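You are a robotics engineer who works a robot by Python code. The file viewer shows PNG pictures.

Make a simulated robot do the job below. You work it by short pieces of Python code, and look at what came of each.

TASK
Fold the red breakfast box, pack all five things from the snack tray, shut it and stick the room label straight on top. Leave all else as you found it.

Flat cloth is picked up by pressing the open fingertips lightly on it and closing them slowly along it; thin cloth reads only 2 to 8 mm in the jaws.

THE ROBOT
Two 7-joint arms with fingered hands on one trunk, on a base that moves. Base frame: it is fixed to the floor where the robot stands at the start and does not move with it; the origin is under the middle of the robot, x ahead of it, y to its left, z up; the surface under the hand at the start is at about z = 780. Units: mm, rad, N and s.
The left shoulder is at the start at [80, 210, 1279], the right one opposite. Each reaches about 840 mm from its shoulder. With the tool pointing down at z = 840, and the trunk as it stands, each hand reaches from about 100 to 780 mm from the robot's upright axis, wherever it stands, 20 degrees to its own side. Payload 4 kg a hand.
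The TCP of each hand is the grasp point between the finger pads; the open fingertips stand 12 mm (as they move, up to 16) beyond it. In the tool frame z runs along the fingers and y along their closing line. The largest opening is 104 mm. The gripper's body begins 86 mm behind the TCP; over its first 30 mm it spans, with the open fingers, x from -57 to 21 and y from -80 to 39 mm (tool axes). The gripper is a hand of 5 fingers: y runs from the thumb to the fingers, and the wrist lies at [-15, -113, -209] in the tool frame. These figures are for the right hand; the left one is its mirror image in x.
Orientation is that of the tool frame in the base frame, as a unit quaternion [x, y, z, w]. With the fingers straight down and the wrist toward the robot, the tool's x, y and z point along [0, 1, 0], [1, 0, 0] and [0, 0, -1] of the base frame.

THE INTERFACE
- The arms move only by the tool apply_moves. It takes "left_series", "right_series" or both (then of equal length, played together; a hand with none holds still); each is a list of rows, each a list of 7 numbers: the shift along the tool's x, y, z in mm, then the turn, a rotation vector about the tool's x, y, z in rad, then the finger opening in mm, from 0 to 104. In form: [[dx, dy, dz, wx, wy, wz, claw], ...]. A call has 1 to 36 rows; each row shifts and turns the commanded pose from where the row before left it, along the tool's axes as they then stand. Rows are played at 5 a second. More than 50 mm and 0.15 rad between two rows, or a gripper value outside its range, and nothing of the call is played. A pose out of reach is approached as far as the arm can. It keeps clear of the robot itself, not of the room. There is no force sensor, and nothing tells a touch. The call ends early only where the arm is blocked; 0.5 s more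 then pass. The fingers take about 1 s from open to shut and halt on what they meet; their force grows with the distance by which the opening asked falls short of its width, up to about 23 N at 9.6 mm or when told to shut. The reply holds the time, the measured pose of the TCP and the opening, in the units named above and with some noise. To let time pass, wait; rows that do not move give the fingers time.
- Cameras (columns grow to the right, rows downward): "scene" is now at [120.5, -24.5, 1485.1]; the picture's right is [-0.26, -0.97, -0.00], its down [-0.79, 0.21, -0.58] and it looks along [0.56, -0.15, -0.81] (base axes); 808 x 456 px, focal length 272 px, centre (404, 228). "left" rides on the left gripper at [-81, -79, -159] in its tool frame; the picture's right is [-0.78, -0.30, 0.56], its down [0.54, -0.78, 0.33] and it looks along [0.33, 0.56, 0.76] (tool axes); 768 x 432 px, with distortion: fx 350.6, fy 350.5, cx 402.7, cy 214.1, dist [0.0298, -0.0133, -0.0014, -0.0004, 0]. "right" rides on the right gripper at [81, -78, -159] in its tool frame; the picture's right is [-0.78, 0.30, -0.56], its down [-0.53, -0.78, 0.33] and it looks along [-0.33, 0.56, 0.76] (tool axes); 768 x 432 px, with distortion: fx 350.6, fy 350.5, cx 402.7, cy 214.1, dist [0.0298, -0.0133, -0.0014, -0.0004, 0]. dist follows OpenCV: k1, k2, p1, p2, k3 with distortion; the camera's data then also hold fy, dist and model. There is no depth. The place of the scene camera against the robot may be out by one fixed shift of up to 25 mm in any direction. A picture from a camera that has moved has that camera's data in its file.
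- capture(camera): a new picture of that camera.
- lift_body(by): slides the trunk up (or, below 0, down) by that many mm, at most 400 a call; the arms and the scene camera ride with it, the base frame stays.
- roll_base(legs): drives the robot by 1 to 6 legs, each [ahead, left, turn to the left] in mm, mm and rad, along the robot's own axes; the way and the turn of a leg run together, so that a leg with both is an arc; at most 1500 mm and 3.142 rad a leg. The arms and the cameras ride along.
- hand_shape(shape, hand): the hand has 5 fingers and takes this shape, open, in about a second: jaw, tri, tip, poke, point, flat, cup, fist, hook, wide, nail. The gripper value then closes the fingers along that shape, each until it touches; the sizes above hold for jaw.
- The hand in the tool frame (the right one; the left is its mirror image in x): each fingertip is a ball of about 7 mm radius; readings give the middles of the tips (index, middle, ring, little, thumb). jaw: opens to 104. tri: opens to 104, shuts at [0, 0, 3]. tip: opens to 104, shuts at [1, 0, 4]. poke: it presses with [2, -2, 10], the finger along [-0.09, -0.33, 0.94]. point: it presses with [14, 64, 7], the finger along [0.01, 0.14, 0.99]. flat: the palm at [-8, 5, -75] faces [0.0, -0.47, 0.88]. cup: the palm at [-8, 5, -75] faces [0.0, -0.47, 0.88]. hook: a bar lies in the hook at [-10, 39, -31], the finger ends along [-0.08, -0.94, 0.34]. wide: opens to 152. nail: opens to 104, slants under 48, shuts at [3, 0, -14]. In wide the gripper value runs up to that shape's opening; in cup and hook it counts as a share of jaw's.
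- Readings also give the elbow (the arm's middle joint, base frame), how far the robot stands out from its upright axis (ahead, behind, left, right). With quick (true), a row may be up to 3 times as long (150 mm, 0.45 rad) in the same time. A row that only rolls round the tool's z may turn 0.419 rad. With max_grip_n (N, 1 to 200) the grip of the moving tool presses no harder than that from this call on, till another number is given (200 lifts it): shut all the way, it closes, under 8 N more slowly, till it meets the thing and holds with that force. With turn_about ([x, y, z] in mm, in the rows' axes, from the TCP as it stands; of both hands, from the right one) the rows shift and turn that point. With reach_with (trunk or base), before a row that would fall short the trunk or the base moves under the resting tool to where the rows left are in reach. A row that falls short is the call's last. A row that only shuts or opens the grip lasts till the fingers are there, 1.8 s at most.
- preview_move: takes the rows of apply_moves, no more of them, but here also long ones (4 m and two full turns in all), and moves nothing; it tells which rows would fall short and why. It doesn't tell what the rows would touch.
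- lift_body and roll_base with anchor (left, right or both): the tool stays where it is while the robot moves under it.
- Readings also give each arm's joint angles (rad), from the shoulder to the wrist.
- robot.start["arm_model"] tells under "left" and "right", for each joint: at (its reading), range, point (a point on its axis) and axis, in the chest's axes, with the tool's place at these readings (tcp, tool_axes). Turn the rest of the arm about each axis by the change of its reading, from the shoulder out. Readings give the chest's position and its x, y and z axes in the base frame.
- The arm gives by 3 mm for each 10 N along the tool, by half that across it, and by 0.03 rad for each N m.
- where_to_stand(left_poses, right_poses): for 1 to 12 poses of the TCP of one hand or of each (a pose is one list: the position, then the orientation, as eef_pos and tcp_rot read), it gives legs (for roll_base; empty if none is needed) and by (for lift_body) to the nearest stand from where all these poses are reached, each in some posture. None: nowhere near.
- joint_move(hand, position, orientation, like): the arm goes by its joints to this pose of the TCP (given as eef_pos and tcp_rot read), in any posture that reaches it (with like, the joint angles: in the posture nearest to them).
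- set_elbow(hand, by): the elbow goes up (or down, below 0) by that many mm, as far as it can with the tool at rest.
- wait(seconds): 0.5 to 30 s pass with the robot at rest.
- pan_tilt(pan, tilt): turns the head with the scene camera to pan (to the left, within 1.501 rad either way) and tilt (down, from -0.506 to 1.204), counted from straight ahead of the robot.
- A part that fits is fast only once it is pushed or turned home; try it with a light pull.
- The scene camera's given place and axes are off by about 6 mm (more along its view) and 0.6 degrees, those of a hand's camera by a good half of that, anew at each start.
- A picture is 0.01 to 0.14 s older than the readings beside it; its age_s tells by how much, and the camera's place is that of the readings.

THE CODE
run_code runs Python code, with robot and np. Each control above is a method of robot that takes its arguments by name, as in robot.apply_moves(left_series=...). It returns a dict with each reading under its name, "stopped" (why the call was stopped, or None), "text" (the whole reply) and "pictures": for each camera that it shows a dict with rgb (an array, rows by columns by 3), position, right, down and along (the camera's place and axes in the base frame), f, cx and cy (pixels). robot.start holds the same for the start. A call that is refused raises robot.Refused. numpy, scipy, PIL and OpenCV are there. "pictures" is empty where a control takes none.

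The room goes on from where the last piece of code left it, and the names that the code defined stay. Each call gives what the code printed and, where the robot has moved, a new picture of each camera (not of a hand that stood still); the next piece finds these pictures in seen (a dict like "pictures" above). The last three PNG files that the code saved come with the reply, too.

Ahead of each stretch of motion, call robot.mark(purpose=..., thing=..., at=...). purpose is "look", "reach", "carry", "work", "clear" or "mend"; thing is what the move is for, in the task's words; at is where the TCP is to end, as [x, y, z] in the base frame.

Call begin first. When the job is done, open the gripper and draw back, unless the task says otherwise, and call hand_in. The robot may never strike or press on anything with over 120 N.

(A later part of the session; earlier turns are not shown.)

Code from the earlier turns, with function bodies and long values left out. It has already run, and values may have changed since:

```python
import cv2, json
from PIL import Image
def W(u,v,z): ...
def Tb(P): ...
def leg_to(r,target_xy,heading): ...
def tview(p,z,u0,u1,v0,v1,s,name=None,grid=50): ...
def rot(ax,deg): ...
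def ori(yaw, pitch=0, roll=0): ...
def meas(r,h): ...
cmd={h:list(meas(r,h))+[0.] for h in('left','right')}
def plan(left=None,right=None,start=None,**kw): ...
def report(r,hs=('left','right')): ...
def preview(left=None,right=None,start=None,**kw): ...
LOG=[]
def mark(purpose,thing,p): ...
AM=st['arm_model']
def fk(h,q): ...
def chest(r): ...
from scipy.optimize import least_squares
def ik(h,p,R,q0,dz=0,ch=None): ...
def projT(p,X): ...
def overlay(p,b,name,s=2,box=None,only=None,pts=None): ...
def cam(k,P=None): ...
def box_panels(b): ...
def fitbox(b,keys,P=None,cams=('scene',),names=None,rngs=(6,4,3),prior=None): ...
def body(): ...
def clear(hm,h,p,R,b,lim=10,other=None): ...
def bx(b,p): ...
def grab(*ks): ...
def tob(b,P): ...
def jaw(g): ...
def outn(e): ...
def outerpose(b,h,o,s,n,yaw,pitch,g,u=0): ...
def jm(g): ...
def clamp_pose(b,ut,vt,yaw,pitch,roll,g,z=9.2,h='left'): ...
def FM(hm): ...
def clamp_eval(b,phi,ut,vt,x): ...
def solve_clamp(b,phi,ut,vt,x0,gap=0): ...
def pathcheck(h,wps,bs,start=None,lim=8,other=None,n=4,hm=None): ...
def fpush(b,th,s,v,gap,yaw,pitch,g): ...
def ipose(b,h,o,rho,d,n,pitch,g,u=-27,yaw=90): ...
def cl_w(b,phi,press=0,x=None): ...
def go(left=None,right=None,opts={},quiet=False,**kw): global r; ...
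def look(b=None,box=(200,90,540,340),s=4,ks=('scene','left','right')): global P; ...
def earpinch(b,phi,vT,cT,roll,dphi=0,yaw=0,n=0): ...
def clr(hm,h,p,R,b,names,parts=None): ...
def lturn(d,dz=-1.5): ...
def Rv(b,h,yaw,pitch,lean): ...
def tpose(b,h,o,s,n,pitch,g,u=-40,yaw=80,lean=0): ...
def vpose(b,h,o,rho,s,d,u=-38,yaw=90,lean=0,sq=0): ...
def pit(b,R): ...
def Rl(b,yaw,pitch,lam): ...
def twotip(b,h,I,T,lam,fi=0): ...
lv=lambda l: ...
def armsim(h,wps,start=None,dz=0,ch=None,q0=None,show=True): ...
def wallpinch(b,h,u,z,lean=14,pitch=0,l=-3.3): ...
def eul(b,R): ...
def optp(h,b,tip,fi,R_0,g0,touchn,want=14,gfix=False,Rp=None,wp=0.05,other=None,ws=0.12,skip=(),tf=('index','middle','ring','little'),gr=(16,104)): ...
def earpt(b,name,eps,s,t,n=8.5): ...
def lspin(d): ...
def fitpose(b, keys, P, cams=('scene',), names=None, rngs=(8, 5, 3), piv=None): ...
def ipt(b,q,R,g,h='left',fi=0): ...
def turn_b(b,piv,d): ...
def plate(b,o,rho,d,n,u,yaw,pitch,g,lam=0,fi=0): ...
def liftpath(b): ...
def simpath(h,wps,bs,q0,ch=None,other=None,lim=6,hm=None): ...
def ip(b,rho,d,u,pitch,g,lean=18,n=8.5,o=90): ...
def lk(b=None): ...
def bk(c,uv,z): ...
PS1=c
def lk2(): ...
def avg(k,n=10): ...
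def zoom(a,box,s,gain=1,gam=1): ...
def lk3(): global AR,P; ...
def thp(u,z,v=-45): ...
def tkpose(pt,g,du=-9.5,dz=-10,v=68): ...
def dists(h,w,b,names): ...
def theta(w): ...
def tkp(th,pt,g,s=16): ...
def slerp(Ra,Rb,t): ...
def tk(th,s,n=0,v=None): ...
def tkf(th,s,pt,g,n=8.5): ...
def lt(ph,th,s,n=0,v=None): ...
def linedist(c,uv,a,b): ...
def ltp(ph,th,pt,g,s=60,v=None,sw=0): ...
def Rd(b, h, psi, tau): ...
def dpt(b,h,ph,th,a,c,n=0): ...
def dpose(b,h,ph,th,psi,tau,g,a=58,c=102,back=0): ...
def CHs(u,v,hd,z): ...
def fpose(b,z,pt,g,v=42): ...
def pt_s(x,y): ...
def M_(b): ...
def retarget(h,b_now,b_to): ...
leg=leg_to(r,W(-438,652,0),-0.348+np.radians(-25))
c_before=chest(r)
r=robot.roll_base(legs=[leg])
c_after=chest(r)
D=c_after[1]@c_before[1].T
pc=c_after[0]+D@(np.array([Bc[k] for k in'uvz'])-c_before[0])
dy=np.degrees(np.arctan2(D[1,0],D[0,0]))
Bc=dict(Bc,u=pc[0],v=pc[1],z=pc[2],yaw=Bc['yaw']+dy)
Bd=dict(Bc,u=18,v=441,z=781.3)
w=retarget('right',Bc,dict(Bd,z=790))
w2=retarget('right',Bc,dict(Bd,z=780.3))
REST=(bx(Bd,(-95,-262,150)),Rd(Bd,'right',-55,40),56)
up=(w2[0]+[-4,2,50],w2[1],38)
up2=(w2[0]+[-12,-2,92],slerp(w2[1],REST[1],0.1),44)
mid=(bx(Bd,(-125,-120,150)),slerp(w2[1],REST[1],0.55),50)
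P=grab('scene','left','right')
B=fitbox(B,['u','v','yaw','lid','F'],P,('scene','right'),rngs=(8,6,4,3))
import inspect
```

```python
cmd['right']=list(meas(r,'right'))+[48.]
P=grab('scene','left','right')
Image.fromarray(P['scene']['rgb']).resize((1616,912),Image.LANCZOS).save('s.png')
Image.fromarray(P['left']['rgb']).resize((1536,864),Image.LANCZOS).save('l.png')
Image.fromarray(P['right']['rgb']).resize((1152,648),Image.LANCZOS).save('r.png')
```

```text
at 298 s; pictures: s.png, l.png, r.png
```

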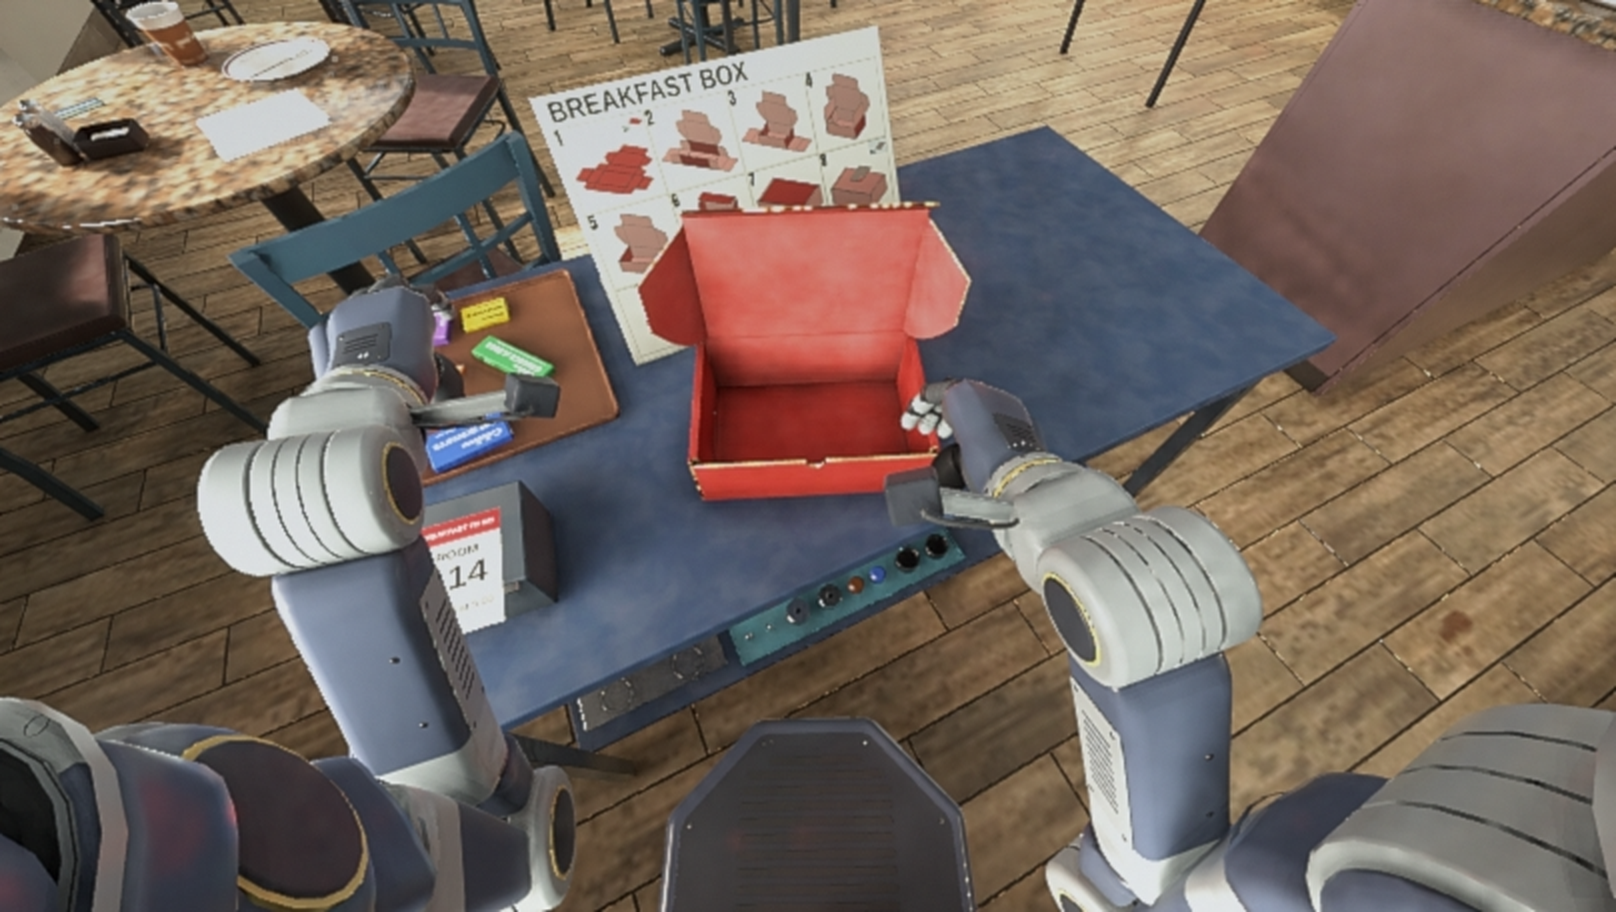

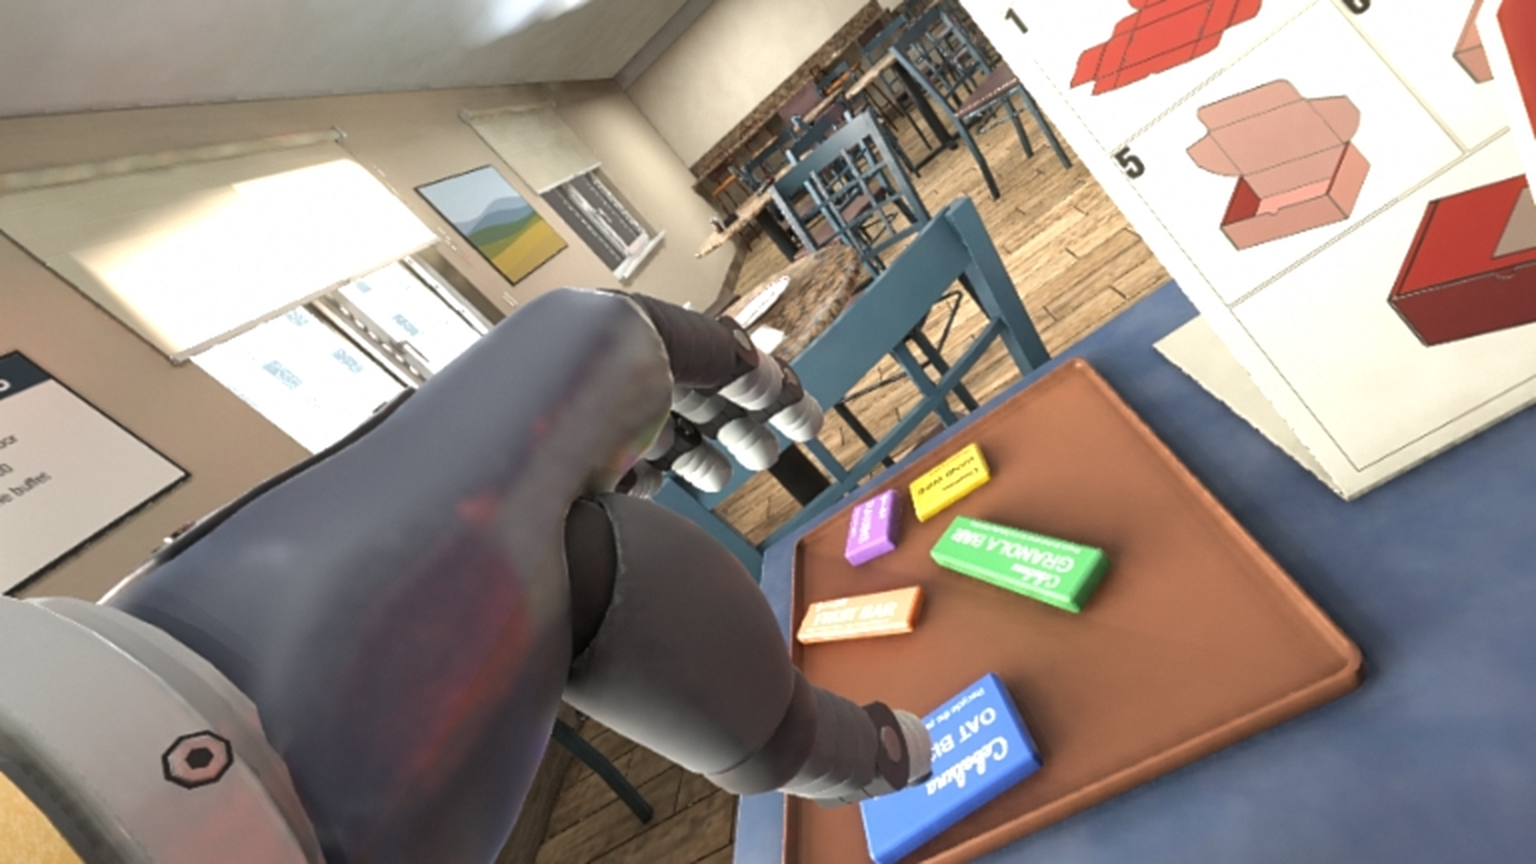

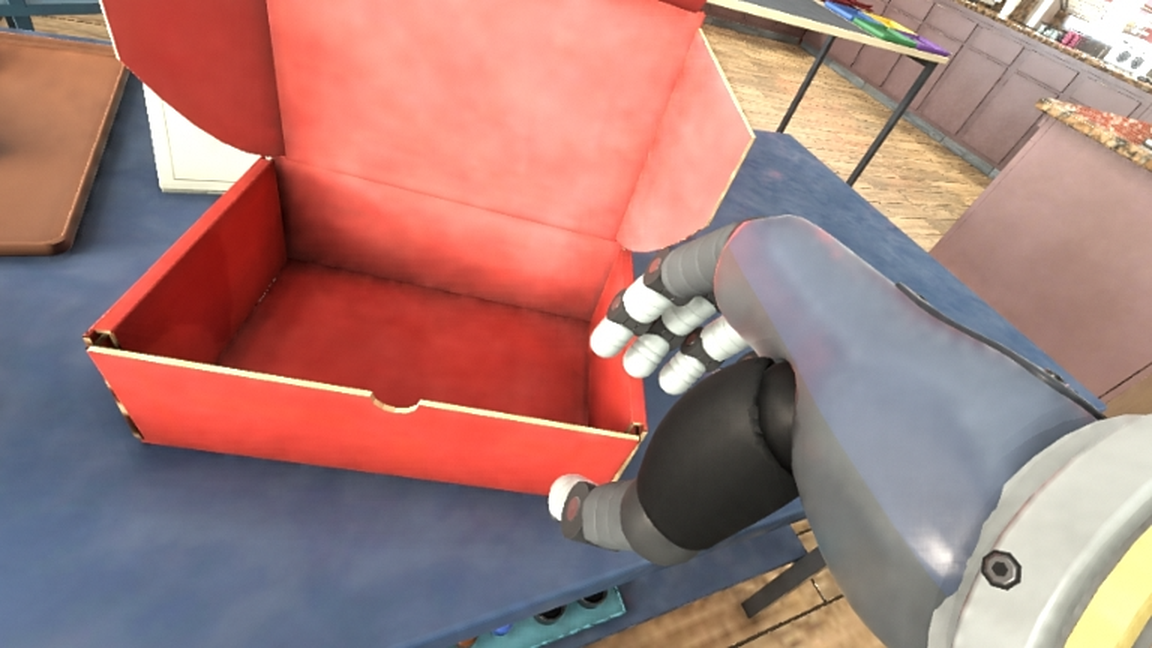

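```python
AL=avg('left',8);AS=avg('scene',8)
P=grab('scene','left','right');PT2=dict(P)
Image.fromarray(zoom(AL,(385,205,575,335),8)).save('a.png')
Image.fromarray(zoom(AL,(400,320,560,432),8)).save('b.png')
Image.fromarray(zoom(AS,(200,125,320,245),9)).save('c.png')
print(Tb(cam('left',P)['position']),Tb(cam('scene',P)['position']),Tb(cam('right',P)['position']))
print(PS1.keys(), Tb(PS1['position']))
```

```text
[ -39.62819266  681.03560616 1058.452325  ] [-315.45519521  605.9081388  1325.59028121] [-219.98651712  509.26963967 1082.88307051]
dict_keys(['position', 'right', 'down', 'along', 'f', 'cx', 'cy', 'age_s', 'rgb']) [-431.27439113   68.28305209 1325.29028121]
at 298 s; pictures: a.png, b.png, c.png
```

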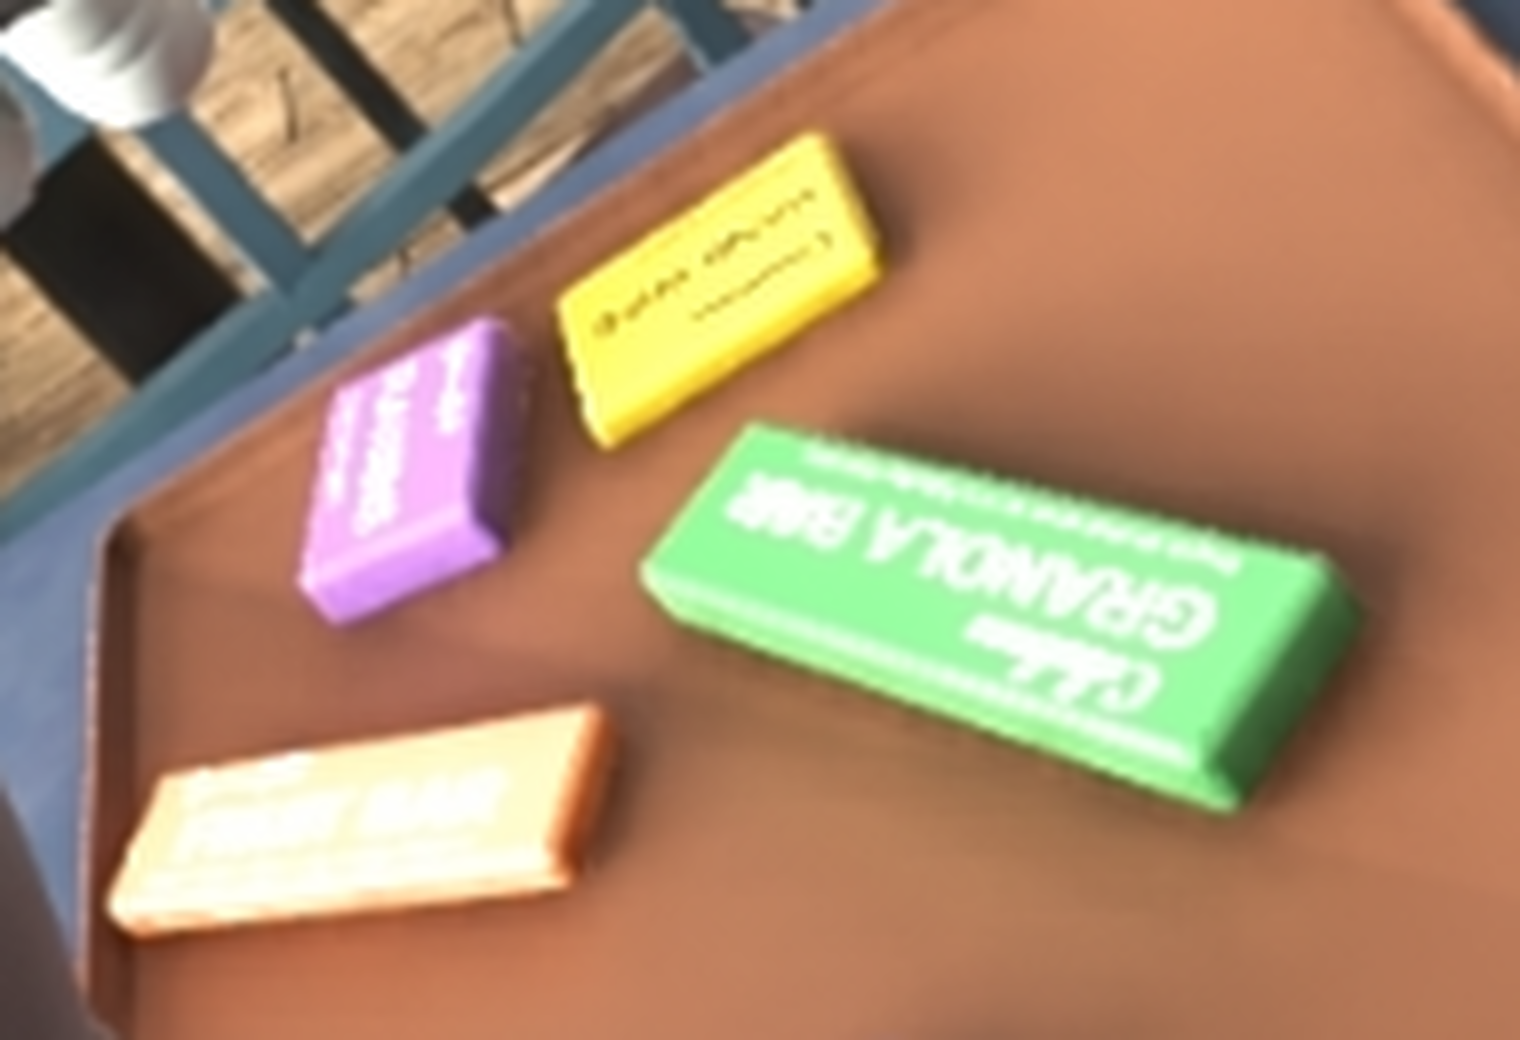

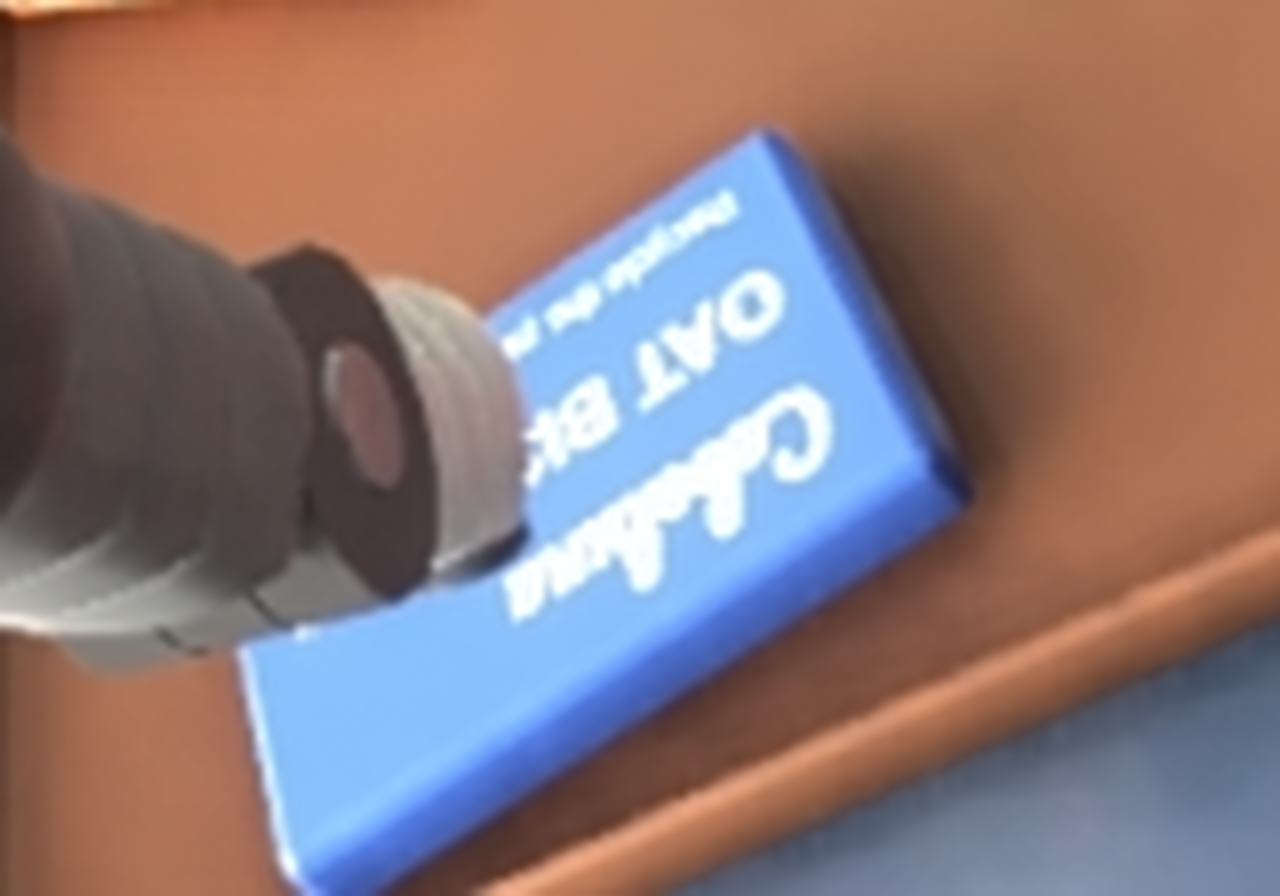

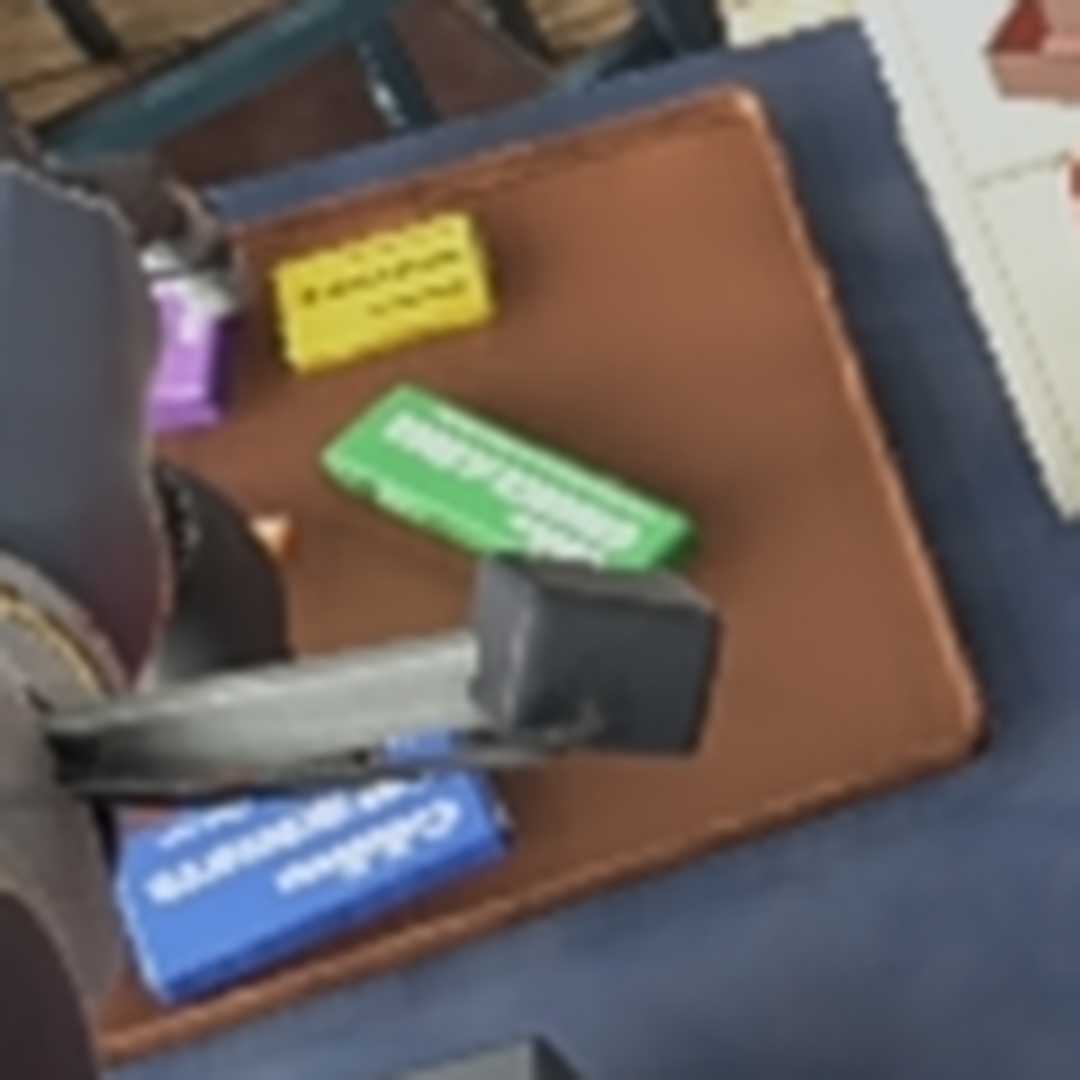

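```python
cL=cam('left',PT2);cS=cam('scene',PT2)
def zp(o,s,x,y): return np.array([o[0]+(x+.5)/s-.5,o[1]+(y+.5)/s-.5])
A_=lambda x,y:(cL,zp((385,205),8,x,y));B_=lambda x,y:(cL,zp((400,320),8,x,y));C_=lambda x,y:(cS,zp((200,125),9,x,y))
# corner key: (a,b,top): a=+1 far along yaw heading, b=+1 left
OBS={'green':[((1,1,1),A_(750,420)),((-1,1,1),A_(638,570)),((-1,-1,1),A_(1200,775)),((1,-1,1),A_(1320,555)),((-1,1,0),A_(668,615)),((-1,-1,0),A_(1237,815)),((1,-1,0),A_(1367,615)),((1,1,1),C_(402,382)),((-1,1,1),C_(320,455)),((1,-1,1),C_(690,520))],
'yellow':[((1,1,1),A_(555,298)),((1,-1,1),A_(822,125)),((-1,-1,1),A_(868,243)),((-1,1,1),A_(590,420)),((-1,1,0),A_(607,450)),((-1,-1,0),A_(885,272)),((1,1,1),C_(272,268)),((1,-1,1),C_(468,208)),((-1,1,0),C_(300,378)),((-1,-1,0),C_(497,320))],
'purple':[((1,1,1),A_(335,388)),((1,-1,1),A_(490,313)),((-1,-1,1),A_(468,505)),((-1,1,1),A_(295,580)),((-1,1,0),A_(335,630)),((-1,-1,0),A_(503,555)),((1,-1,0),A_(528,370)),((-1,-1,0),C_(222,418))],
'orange':[((1,1,1),A_(160,775)),((1,-1,1),A_(595,700)),((-1,-1,1),A_(550,860)),((-1,1,1),A_(105,908)),((-1,1,0),A_(130,940)),((-1,-1,0),A_(575,890)),((1,-1,0),A_(622,740)),((1,-1,1),C_(285,517))],
'blue':[((1,-1,1),B_(768,125)),((-1,-1,1),B_(925,462)),((-1,1,1),B_(292,878)),((-1,-1,0),B_(972,500)),((1,-1,0),B_(815,170)),((-1,1,0),C_(168,1005)),((-1,-1,0),C_(513,848)),((1,1,1),C_(115,835))]}
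def corner(s,k,z0): return np.r_[s[:2],z0]+rot('z',s[2])@np.array([k[0]*s[3]/2,k[1]*s[4]/2,k[2]*s[5]])
X0={'green':[285,745,-55,35,115,20],'yellow':[385,762,0,52,65,10],'purple':[388,830,-12,65,42,20],'orange':[305,850,-29,33,105,12],'blue':[180,810,6,55,90,18]}
def fitsn(z0=None):
    names=list(OBS)
    def f(x):
        z=x[-1] if z0 is None else z0
        return np.concatenate([(projT(c,corner(x[6*i:6*i+6],k,z))[0]-uv)*(1 if c is cL else .6) for i,n in enumerate(names) for k,(c,uv) in OBS[n]]+[[1e-3*(x[-1]-784)]])
    s=least_squares(f,np.r_[np.concatenate([X0[n] for n in names]),784.]);print('z0',s.x[-1],'rms',np.sqrt((s.fun**2).mean()))
    o={n:s.x[6*i:6*i+6] for i,n in enumerate(names)}
    for n in names: print(n,o[n].round(1))
    return o,s
SN,s=fitsn();print(s.fun.round(1))
SN,s=fitsn(784.)
def drawsn(c,SN,z0,name,box,sc):
    im=cv2.resize(c['rgb'],None,fx=sc,fy=sc,interpolation=cv2.INTER_CUBIC)
    for n,s in SN.items():
        for t in (0,1):
            uv=(projT(c,np.array([corner(s,(a,b,t),z0) for a,b in((1,1),(1,-1),(-1,-1),(-1,1))]))+.5)*sc-.5
            if np.abs(uv).max()<1e4: cv2.polylines(im,[np.round(uv*8).astype(np.int32)],True,(0,255,255) if t else (255,0,0),1,cv2.LINE_AA,3)
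    Image.fromarray(im[int(box[1]*sc):int(box[3]*sc),int(box[0]*sc):int(box[2]*sc)]).save(name)
uv=projT(PS1,np.array([[290,800,790.]]))[0];print(uv)
drawsn(PS1,SN,784,'a.png',(uv[0]-70,uv[1]-50,uv[0]+70,uv[1]+50),8)
drawsn(cL,SN,784,'b.png',(380,170,700,432),4)
```

```text
z0 782.924482230139 rms 0.45250043392923633
green [289.1 747.2 -54.7  32.7 114.5  10.5]
yellow [ 3.980e+02  7.674e+02 -5.000e-01  4.260e+01  5.880e+01  6.700e+00]
purple [394.7 832.8 -14.2  51.7  37.8  13.4]
orange [316.6 856.2 -28.   28.3  97.8   8.1]
blue [187.  817.    7.1  50.9  87.5   9.1]
[ 0.   0.  -0.6  0.4 -0.9 -1.3  1.1  0.9  0.3 -0.1 -0.3  0.   0.2 -0.1
  0.2  0.4 -0.   0.3  0.1  0.6  0.1 -0.3 -0.6  0.2  0.1  0.2 -0.5  0.3
  0.  -0.4  0.5 -0.2  0.3  0.2  0.1  0.5  0.3 -0.1  0.3 -0.2 -0.3  0.4
 -0.1  0.5 -0.7  0.2 -0.1  0.1  0.4 -0.5  0.4  0.   0.3 -0.9  0.3  0.6
  0.2 -0.  -0.   0.5 -0.6 -0.3 -0.4  0.3  0.2 -0.2  0.2 -0.   0.3 -0.5
  0.2  0.6  0.1  0.3  0.7 -0.3 -0.2 -0.8  0.3  0.5 -0.9 -0.1  0.2  0.4
 -0.2  0.7 -0.6  1.2 -0. ]
z0 784.0 rms 0.45275883481553086
green [287.9 746.9 -54.7  32.6 114.   10.5]
yellow [ 3.963e+02  7.671e+02 -5.000e-01  4.250e+01  5.860e+01  6.600e+00]
purple [393.  832.2 -14.2  51.5  37.7  13.3]
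orange [315.2 855.5 -28.   28.2  97.4   8.1]
blue [186.1 816.5   7.1  50.7  87.2   9.1]
[163.07852923 124.5274506 ]
at 298 s; pictures: a.png, b.png
```

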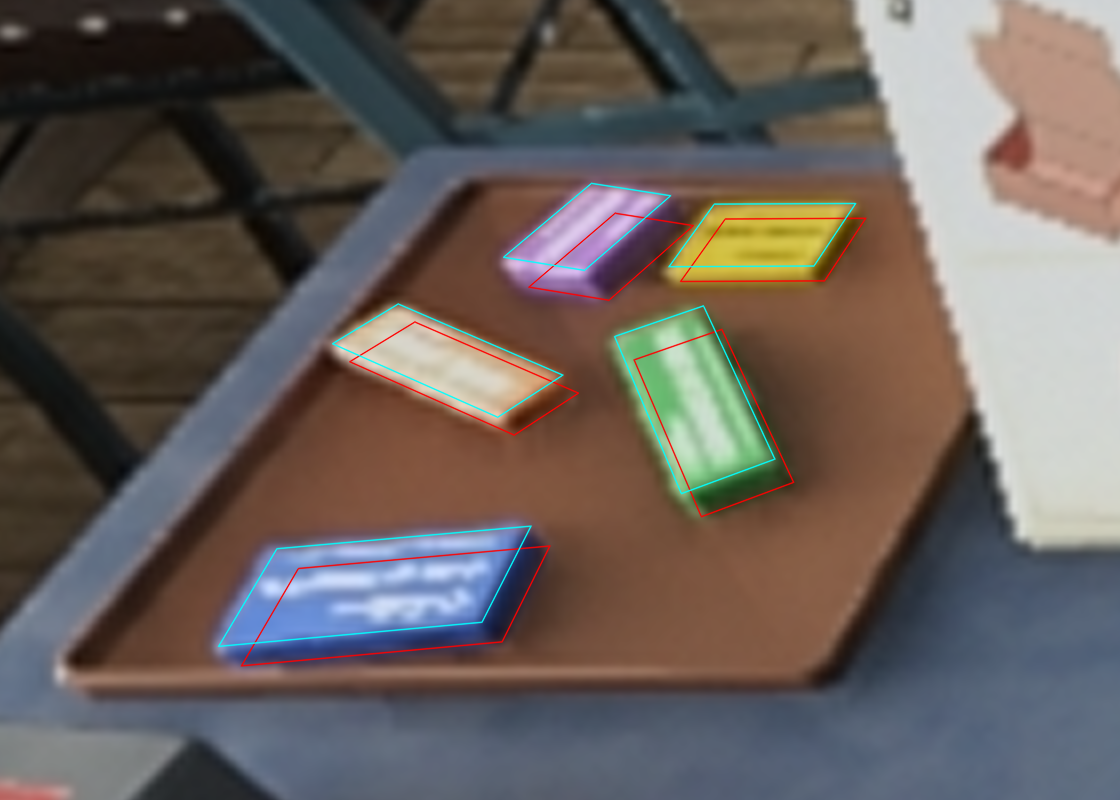

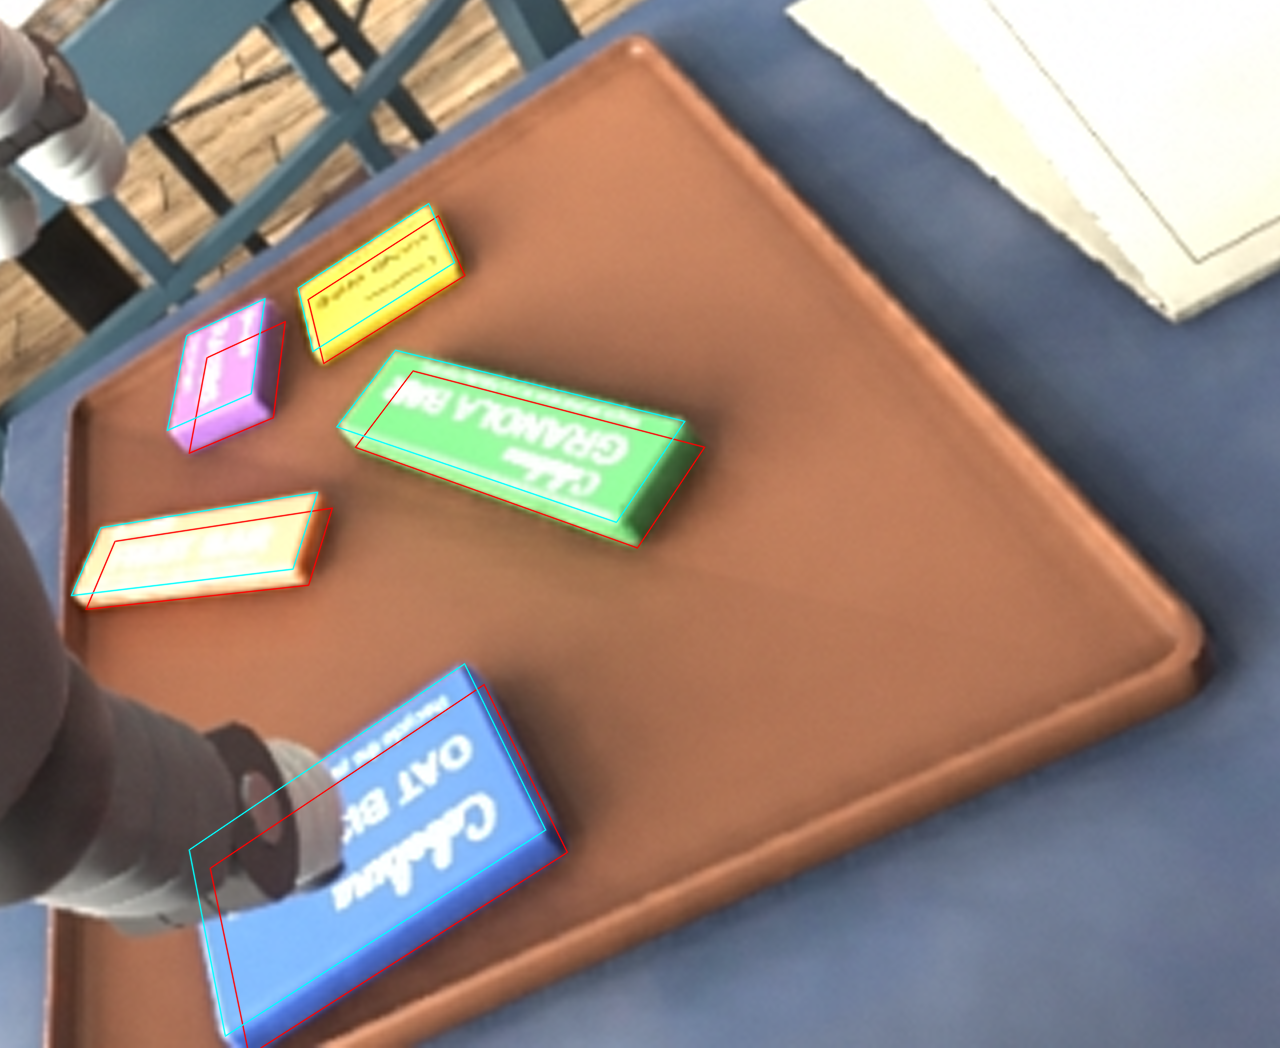

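```python
tview(cL,791,110,470,620,950,3,'a.png',grid=20)
Image.fromarray(zoom(AL,(520,280,700,432),7)).save('b.png')
T=[]
for x in LOG:
    for h in ('left','right'):
        if x.get(h+'_shape')=='jaw': T.append((x[h+'_finger_gap'],h,np.array(x[h+'_fingertips'])))
print(r['left_fingertips'],r['left_finger_gap'])
last=-10
for g,h,t in sorted(T,key=lambda a:a[0]):
    if g-last>5: print(round(g,1),h,t.round(0).tolist());last=g
```

```text
[[-6.5, 45.2, 3.4], [10.3, 46.8, 4.2], [28.0, 46.6, 1.2], [41.9, 48.8, -14.7], [0.2, -48.0, 2.3]] 80.3
0.0 left [[-7.0, 8.0, 3.0], [14.0, 4.0, 4.0], [27.0, 2.0, -1.0], [43.0, 5.0, -12.0], [-1.0, -5.0, 2.0]]
5.5 left [[-5.0, 9.0, 3.0], [10.0, 8.0, 3.0], [27.0, 10.0, -1.0], [43.0, 7.0, -12.0], [-2.0, -4.0, 1.0]]
10.6 right [[6.0, 12.0, 3.0], [-10.0, 12.0, 3.0], [-28.0, 11.0, -0.0], [-43.0, 11.0, -12.0], [3.0, -7.0, 1.0]]
16.3 right [[6.0, 12.0, 2.0], [-10.0, 12.0, 2.0], [-27.0, 12.0, -2.0], [-42.0, 14.0, -11.0], [-1.0, -9.0, 1.0]]
22.1 right [[6.0, 17.0, 3.0], [-11.0, 18.0, 4.0], [-27.0, 19.0, -0.0], [-43.0, 21.0, -12.0], [1.0, -18.0, 3.0]]
31.5 left [[-6.0, 22.0, 4.0], [11.0, 22.0, 5.0], [26.0, 23.0, 0.0], [43.0, 25.0, -13.0], [1.0, -22.0, 3.0]]
36.8 right [[7.0, 29.0, 4.0], [-11.0, 28.0, 4.0], [-26.0, 23.0, -0.0], [-43.0, 25.0, -12.0], [0.0, -20.0, 2.0]]
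48.1 right [[6.0, 31.0, 4.0], [-11.0, 32.0, 5.0], [-28.0, 32.0, 0.0], [-43.0, 34.0, -12.0], [-1.0, -32.0, 3.0]]
54.9 left [[-6.0, 34.0, 5.0], [11.0, 35.0, 4.0], [27.0, 35.0, -0.0], [43.0, 38.0, -12.0], [0.0, -35.0, 4.0]]
60.3 left [[-6.0, 37.0, 4.0], [11.0, 38.0, 3.0], [28.0, 37.0, 0.0], [43.0, 40.0, -12.0], [-0.0, -38.0, 3.0]]
65.8 left [[-6.0, 41.0, 4.0], [11.0, 40.0, 5.0], [29.0, 40.0, 0.0], [43.0, 44.0, -12.0], [-0.0, -41.0, 3.0]]
71.3 right [[6.0, 41.0, 4.0], [-12.0, 42.0, 4.0], [-28.0, 43.0, 1.0], [-42.0, 43.0, -12.0], [-1.0, -44.0, 3.0]]
76.8 right [[6.0, 45.0, 4.0], [-11.0, 45.0, 4.0], [-27.0, 46.0, 1.0], [-43.0, 47.0, -14.0], [2.0, -48.0, 3.0]]
83.7 right [[5.0, 48.0, 6.0], [-11.0, 47.0, 4.0], [-27.0, 50.0, -1.0], [-43.0, 51.0, -16.0], [-1.0, -36.0, 5.0]]
90.8 left [[-6.0, 52.0, 4.0], [11.0, 52.0, 4.0], [28.0, 54.0, 0.0], [42.0, 49.0, -14.0], [-0.0, -52.0, 2.0]]
100.3 left [[-6.0, 54.0, 4.0], [11.0, 58.0, 5.0], [27.0, 59.0, -1.0], [43.0, 57.0, -19.0], [1.0, -60.0, 1.0]]
at 298 s; pictures: a.png, b.png
```

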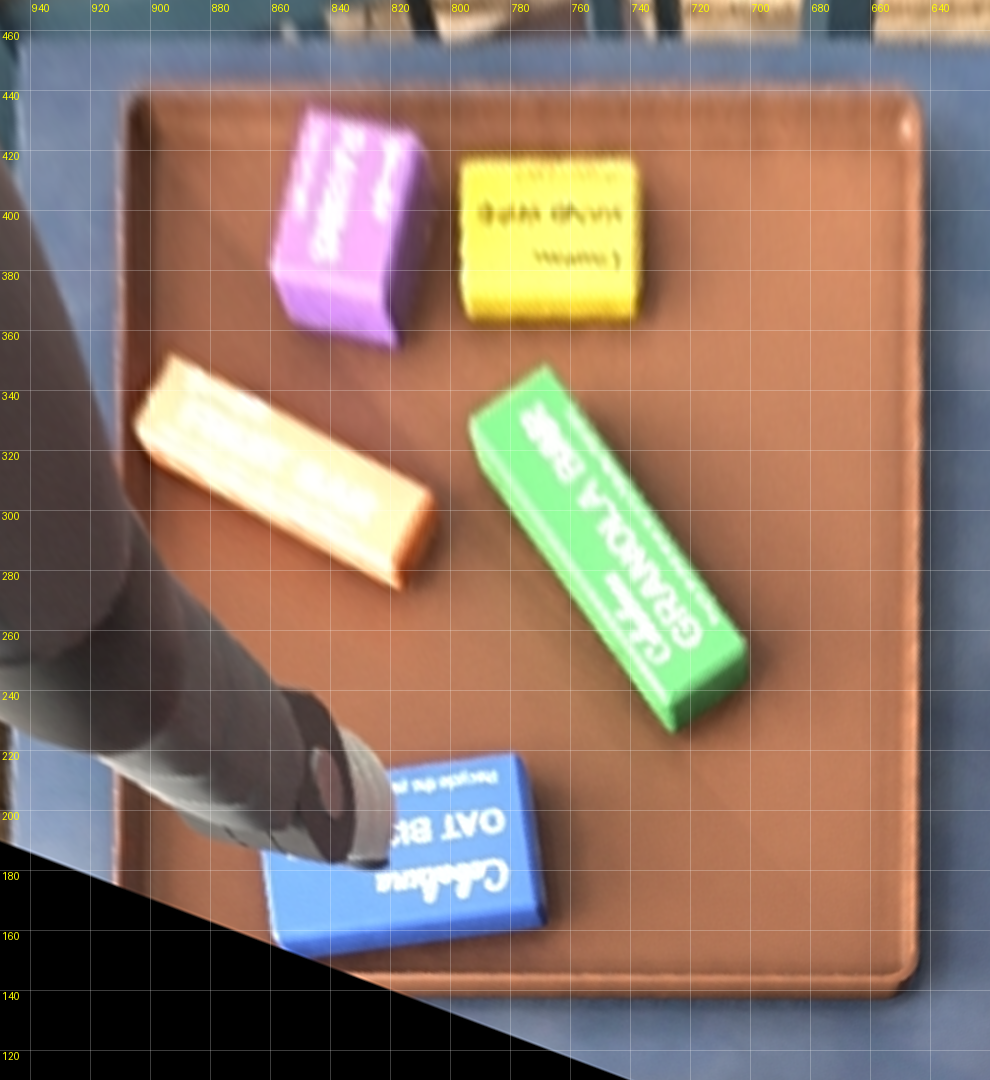

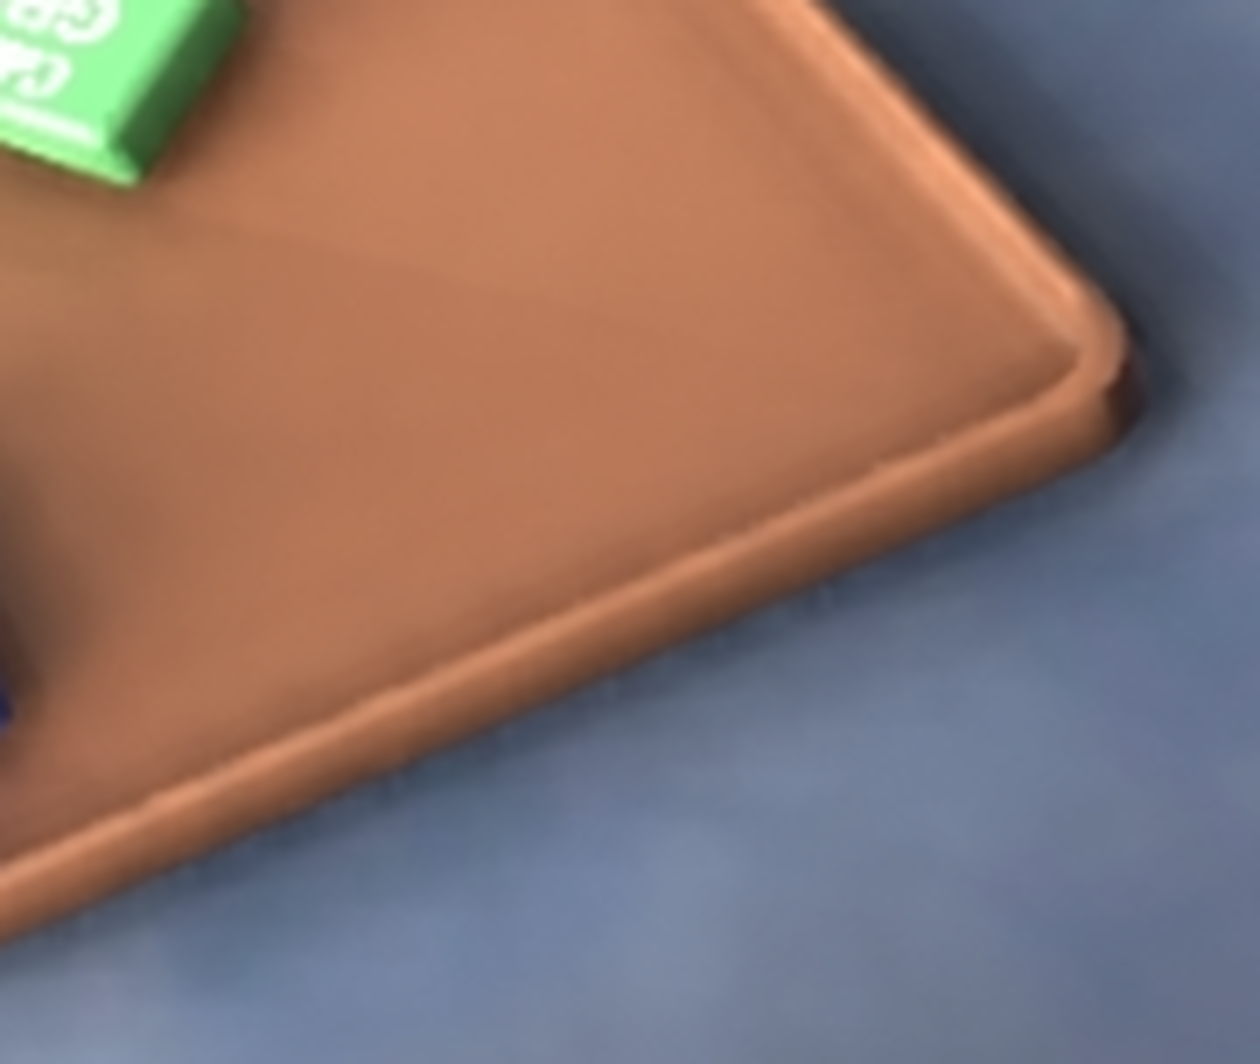

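```python
uv=projT(PS1,np.array([[0,825,840.]]))[0];print(uv)
Image.fromarray(zoom(PS1['rgb'].astype(float),(0,150,140,260),9)).save('a.png')
Image.fromarray(zoom(AS,(190,225,300,335),9)).save('b.png')
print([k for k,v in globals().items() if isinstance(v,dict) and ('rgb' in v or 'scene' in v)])
for h in ('left','right'):
    print(h,Tb(r[h+'_elbow']).round(),r[h+'_joint angles'])
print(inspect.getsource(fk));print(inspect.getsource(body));print(AM['left'])
```

```text
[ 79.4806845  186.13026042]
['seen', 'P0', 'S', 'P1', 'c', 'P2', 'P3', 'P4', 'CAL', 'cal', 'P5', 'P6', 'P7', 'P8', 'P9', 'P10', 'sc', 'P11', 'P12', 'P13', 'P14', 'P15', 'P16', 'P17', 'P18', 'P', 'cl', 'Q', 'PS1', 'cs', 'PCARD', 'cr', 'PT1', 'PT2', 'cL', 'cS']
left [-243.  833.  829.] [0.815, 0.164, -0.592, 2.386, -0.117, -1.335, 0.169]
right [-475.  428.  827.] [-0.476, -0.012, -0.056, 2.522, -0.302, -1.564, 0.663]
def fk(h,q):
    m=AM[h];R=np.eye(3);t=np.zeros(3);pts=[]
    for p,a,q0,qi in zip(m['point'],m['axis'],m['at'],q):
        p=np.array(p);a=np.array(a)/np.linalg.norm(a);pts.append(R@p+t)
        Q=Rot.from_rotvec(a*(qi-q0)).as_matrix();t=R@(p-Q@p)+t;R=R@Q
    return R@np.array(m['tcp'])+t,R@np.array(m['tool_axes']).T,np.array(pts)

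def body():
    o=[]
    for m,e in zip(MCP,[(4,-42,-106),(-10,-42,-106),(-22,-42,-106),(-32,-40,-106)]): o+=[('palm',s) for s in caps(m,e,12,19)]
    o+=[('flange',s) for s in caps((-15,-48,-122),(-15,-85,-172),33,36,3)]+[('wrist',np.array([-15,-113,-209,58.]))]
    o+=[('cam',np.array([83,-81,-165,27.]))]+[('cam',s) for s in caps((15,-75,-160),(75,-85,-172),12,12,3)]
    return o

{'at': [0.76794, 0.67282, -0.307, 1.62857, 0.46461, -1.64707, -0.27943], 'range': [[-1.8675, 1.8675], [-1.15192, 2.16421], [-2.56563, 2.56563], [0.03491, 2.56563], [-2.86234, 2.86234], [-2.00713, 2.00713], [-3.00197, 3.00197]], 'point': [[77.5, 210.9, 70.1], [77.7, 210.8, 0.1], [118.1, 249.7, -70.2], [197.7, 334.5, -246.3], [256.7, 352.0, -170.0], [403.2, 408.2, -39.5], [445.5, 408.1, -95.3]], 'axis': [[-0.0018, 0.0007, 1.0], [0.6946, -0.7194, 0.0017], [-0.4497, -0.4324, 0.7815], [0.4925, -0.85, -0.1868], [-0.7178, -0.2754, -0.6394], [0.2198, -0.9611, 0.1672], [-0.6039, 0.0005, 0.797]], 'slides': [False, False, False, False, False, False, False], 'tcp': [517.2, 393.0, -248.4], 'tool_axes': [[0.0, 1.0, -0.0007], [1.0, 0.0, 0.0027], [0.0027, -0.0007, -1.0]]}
at 298 s; pictures: a.png, b.png
```

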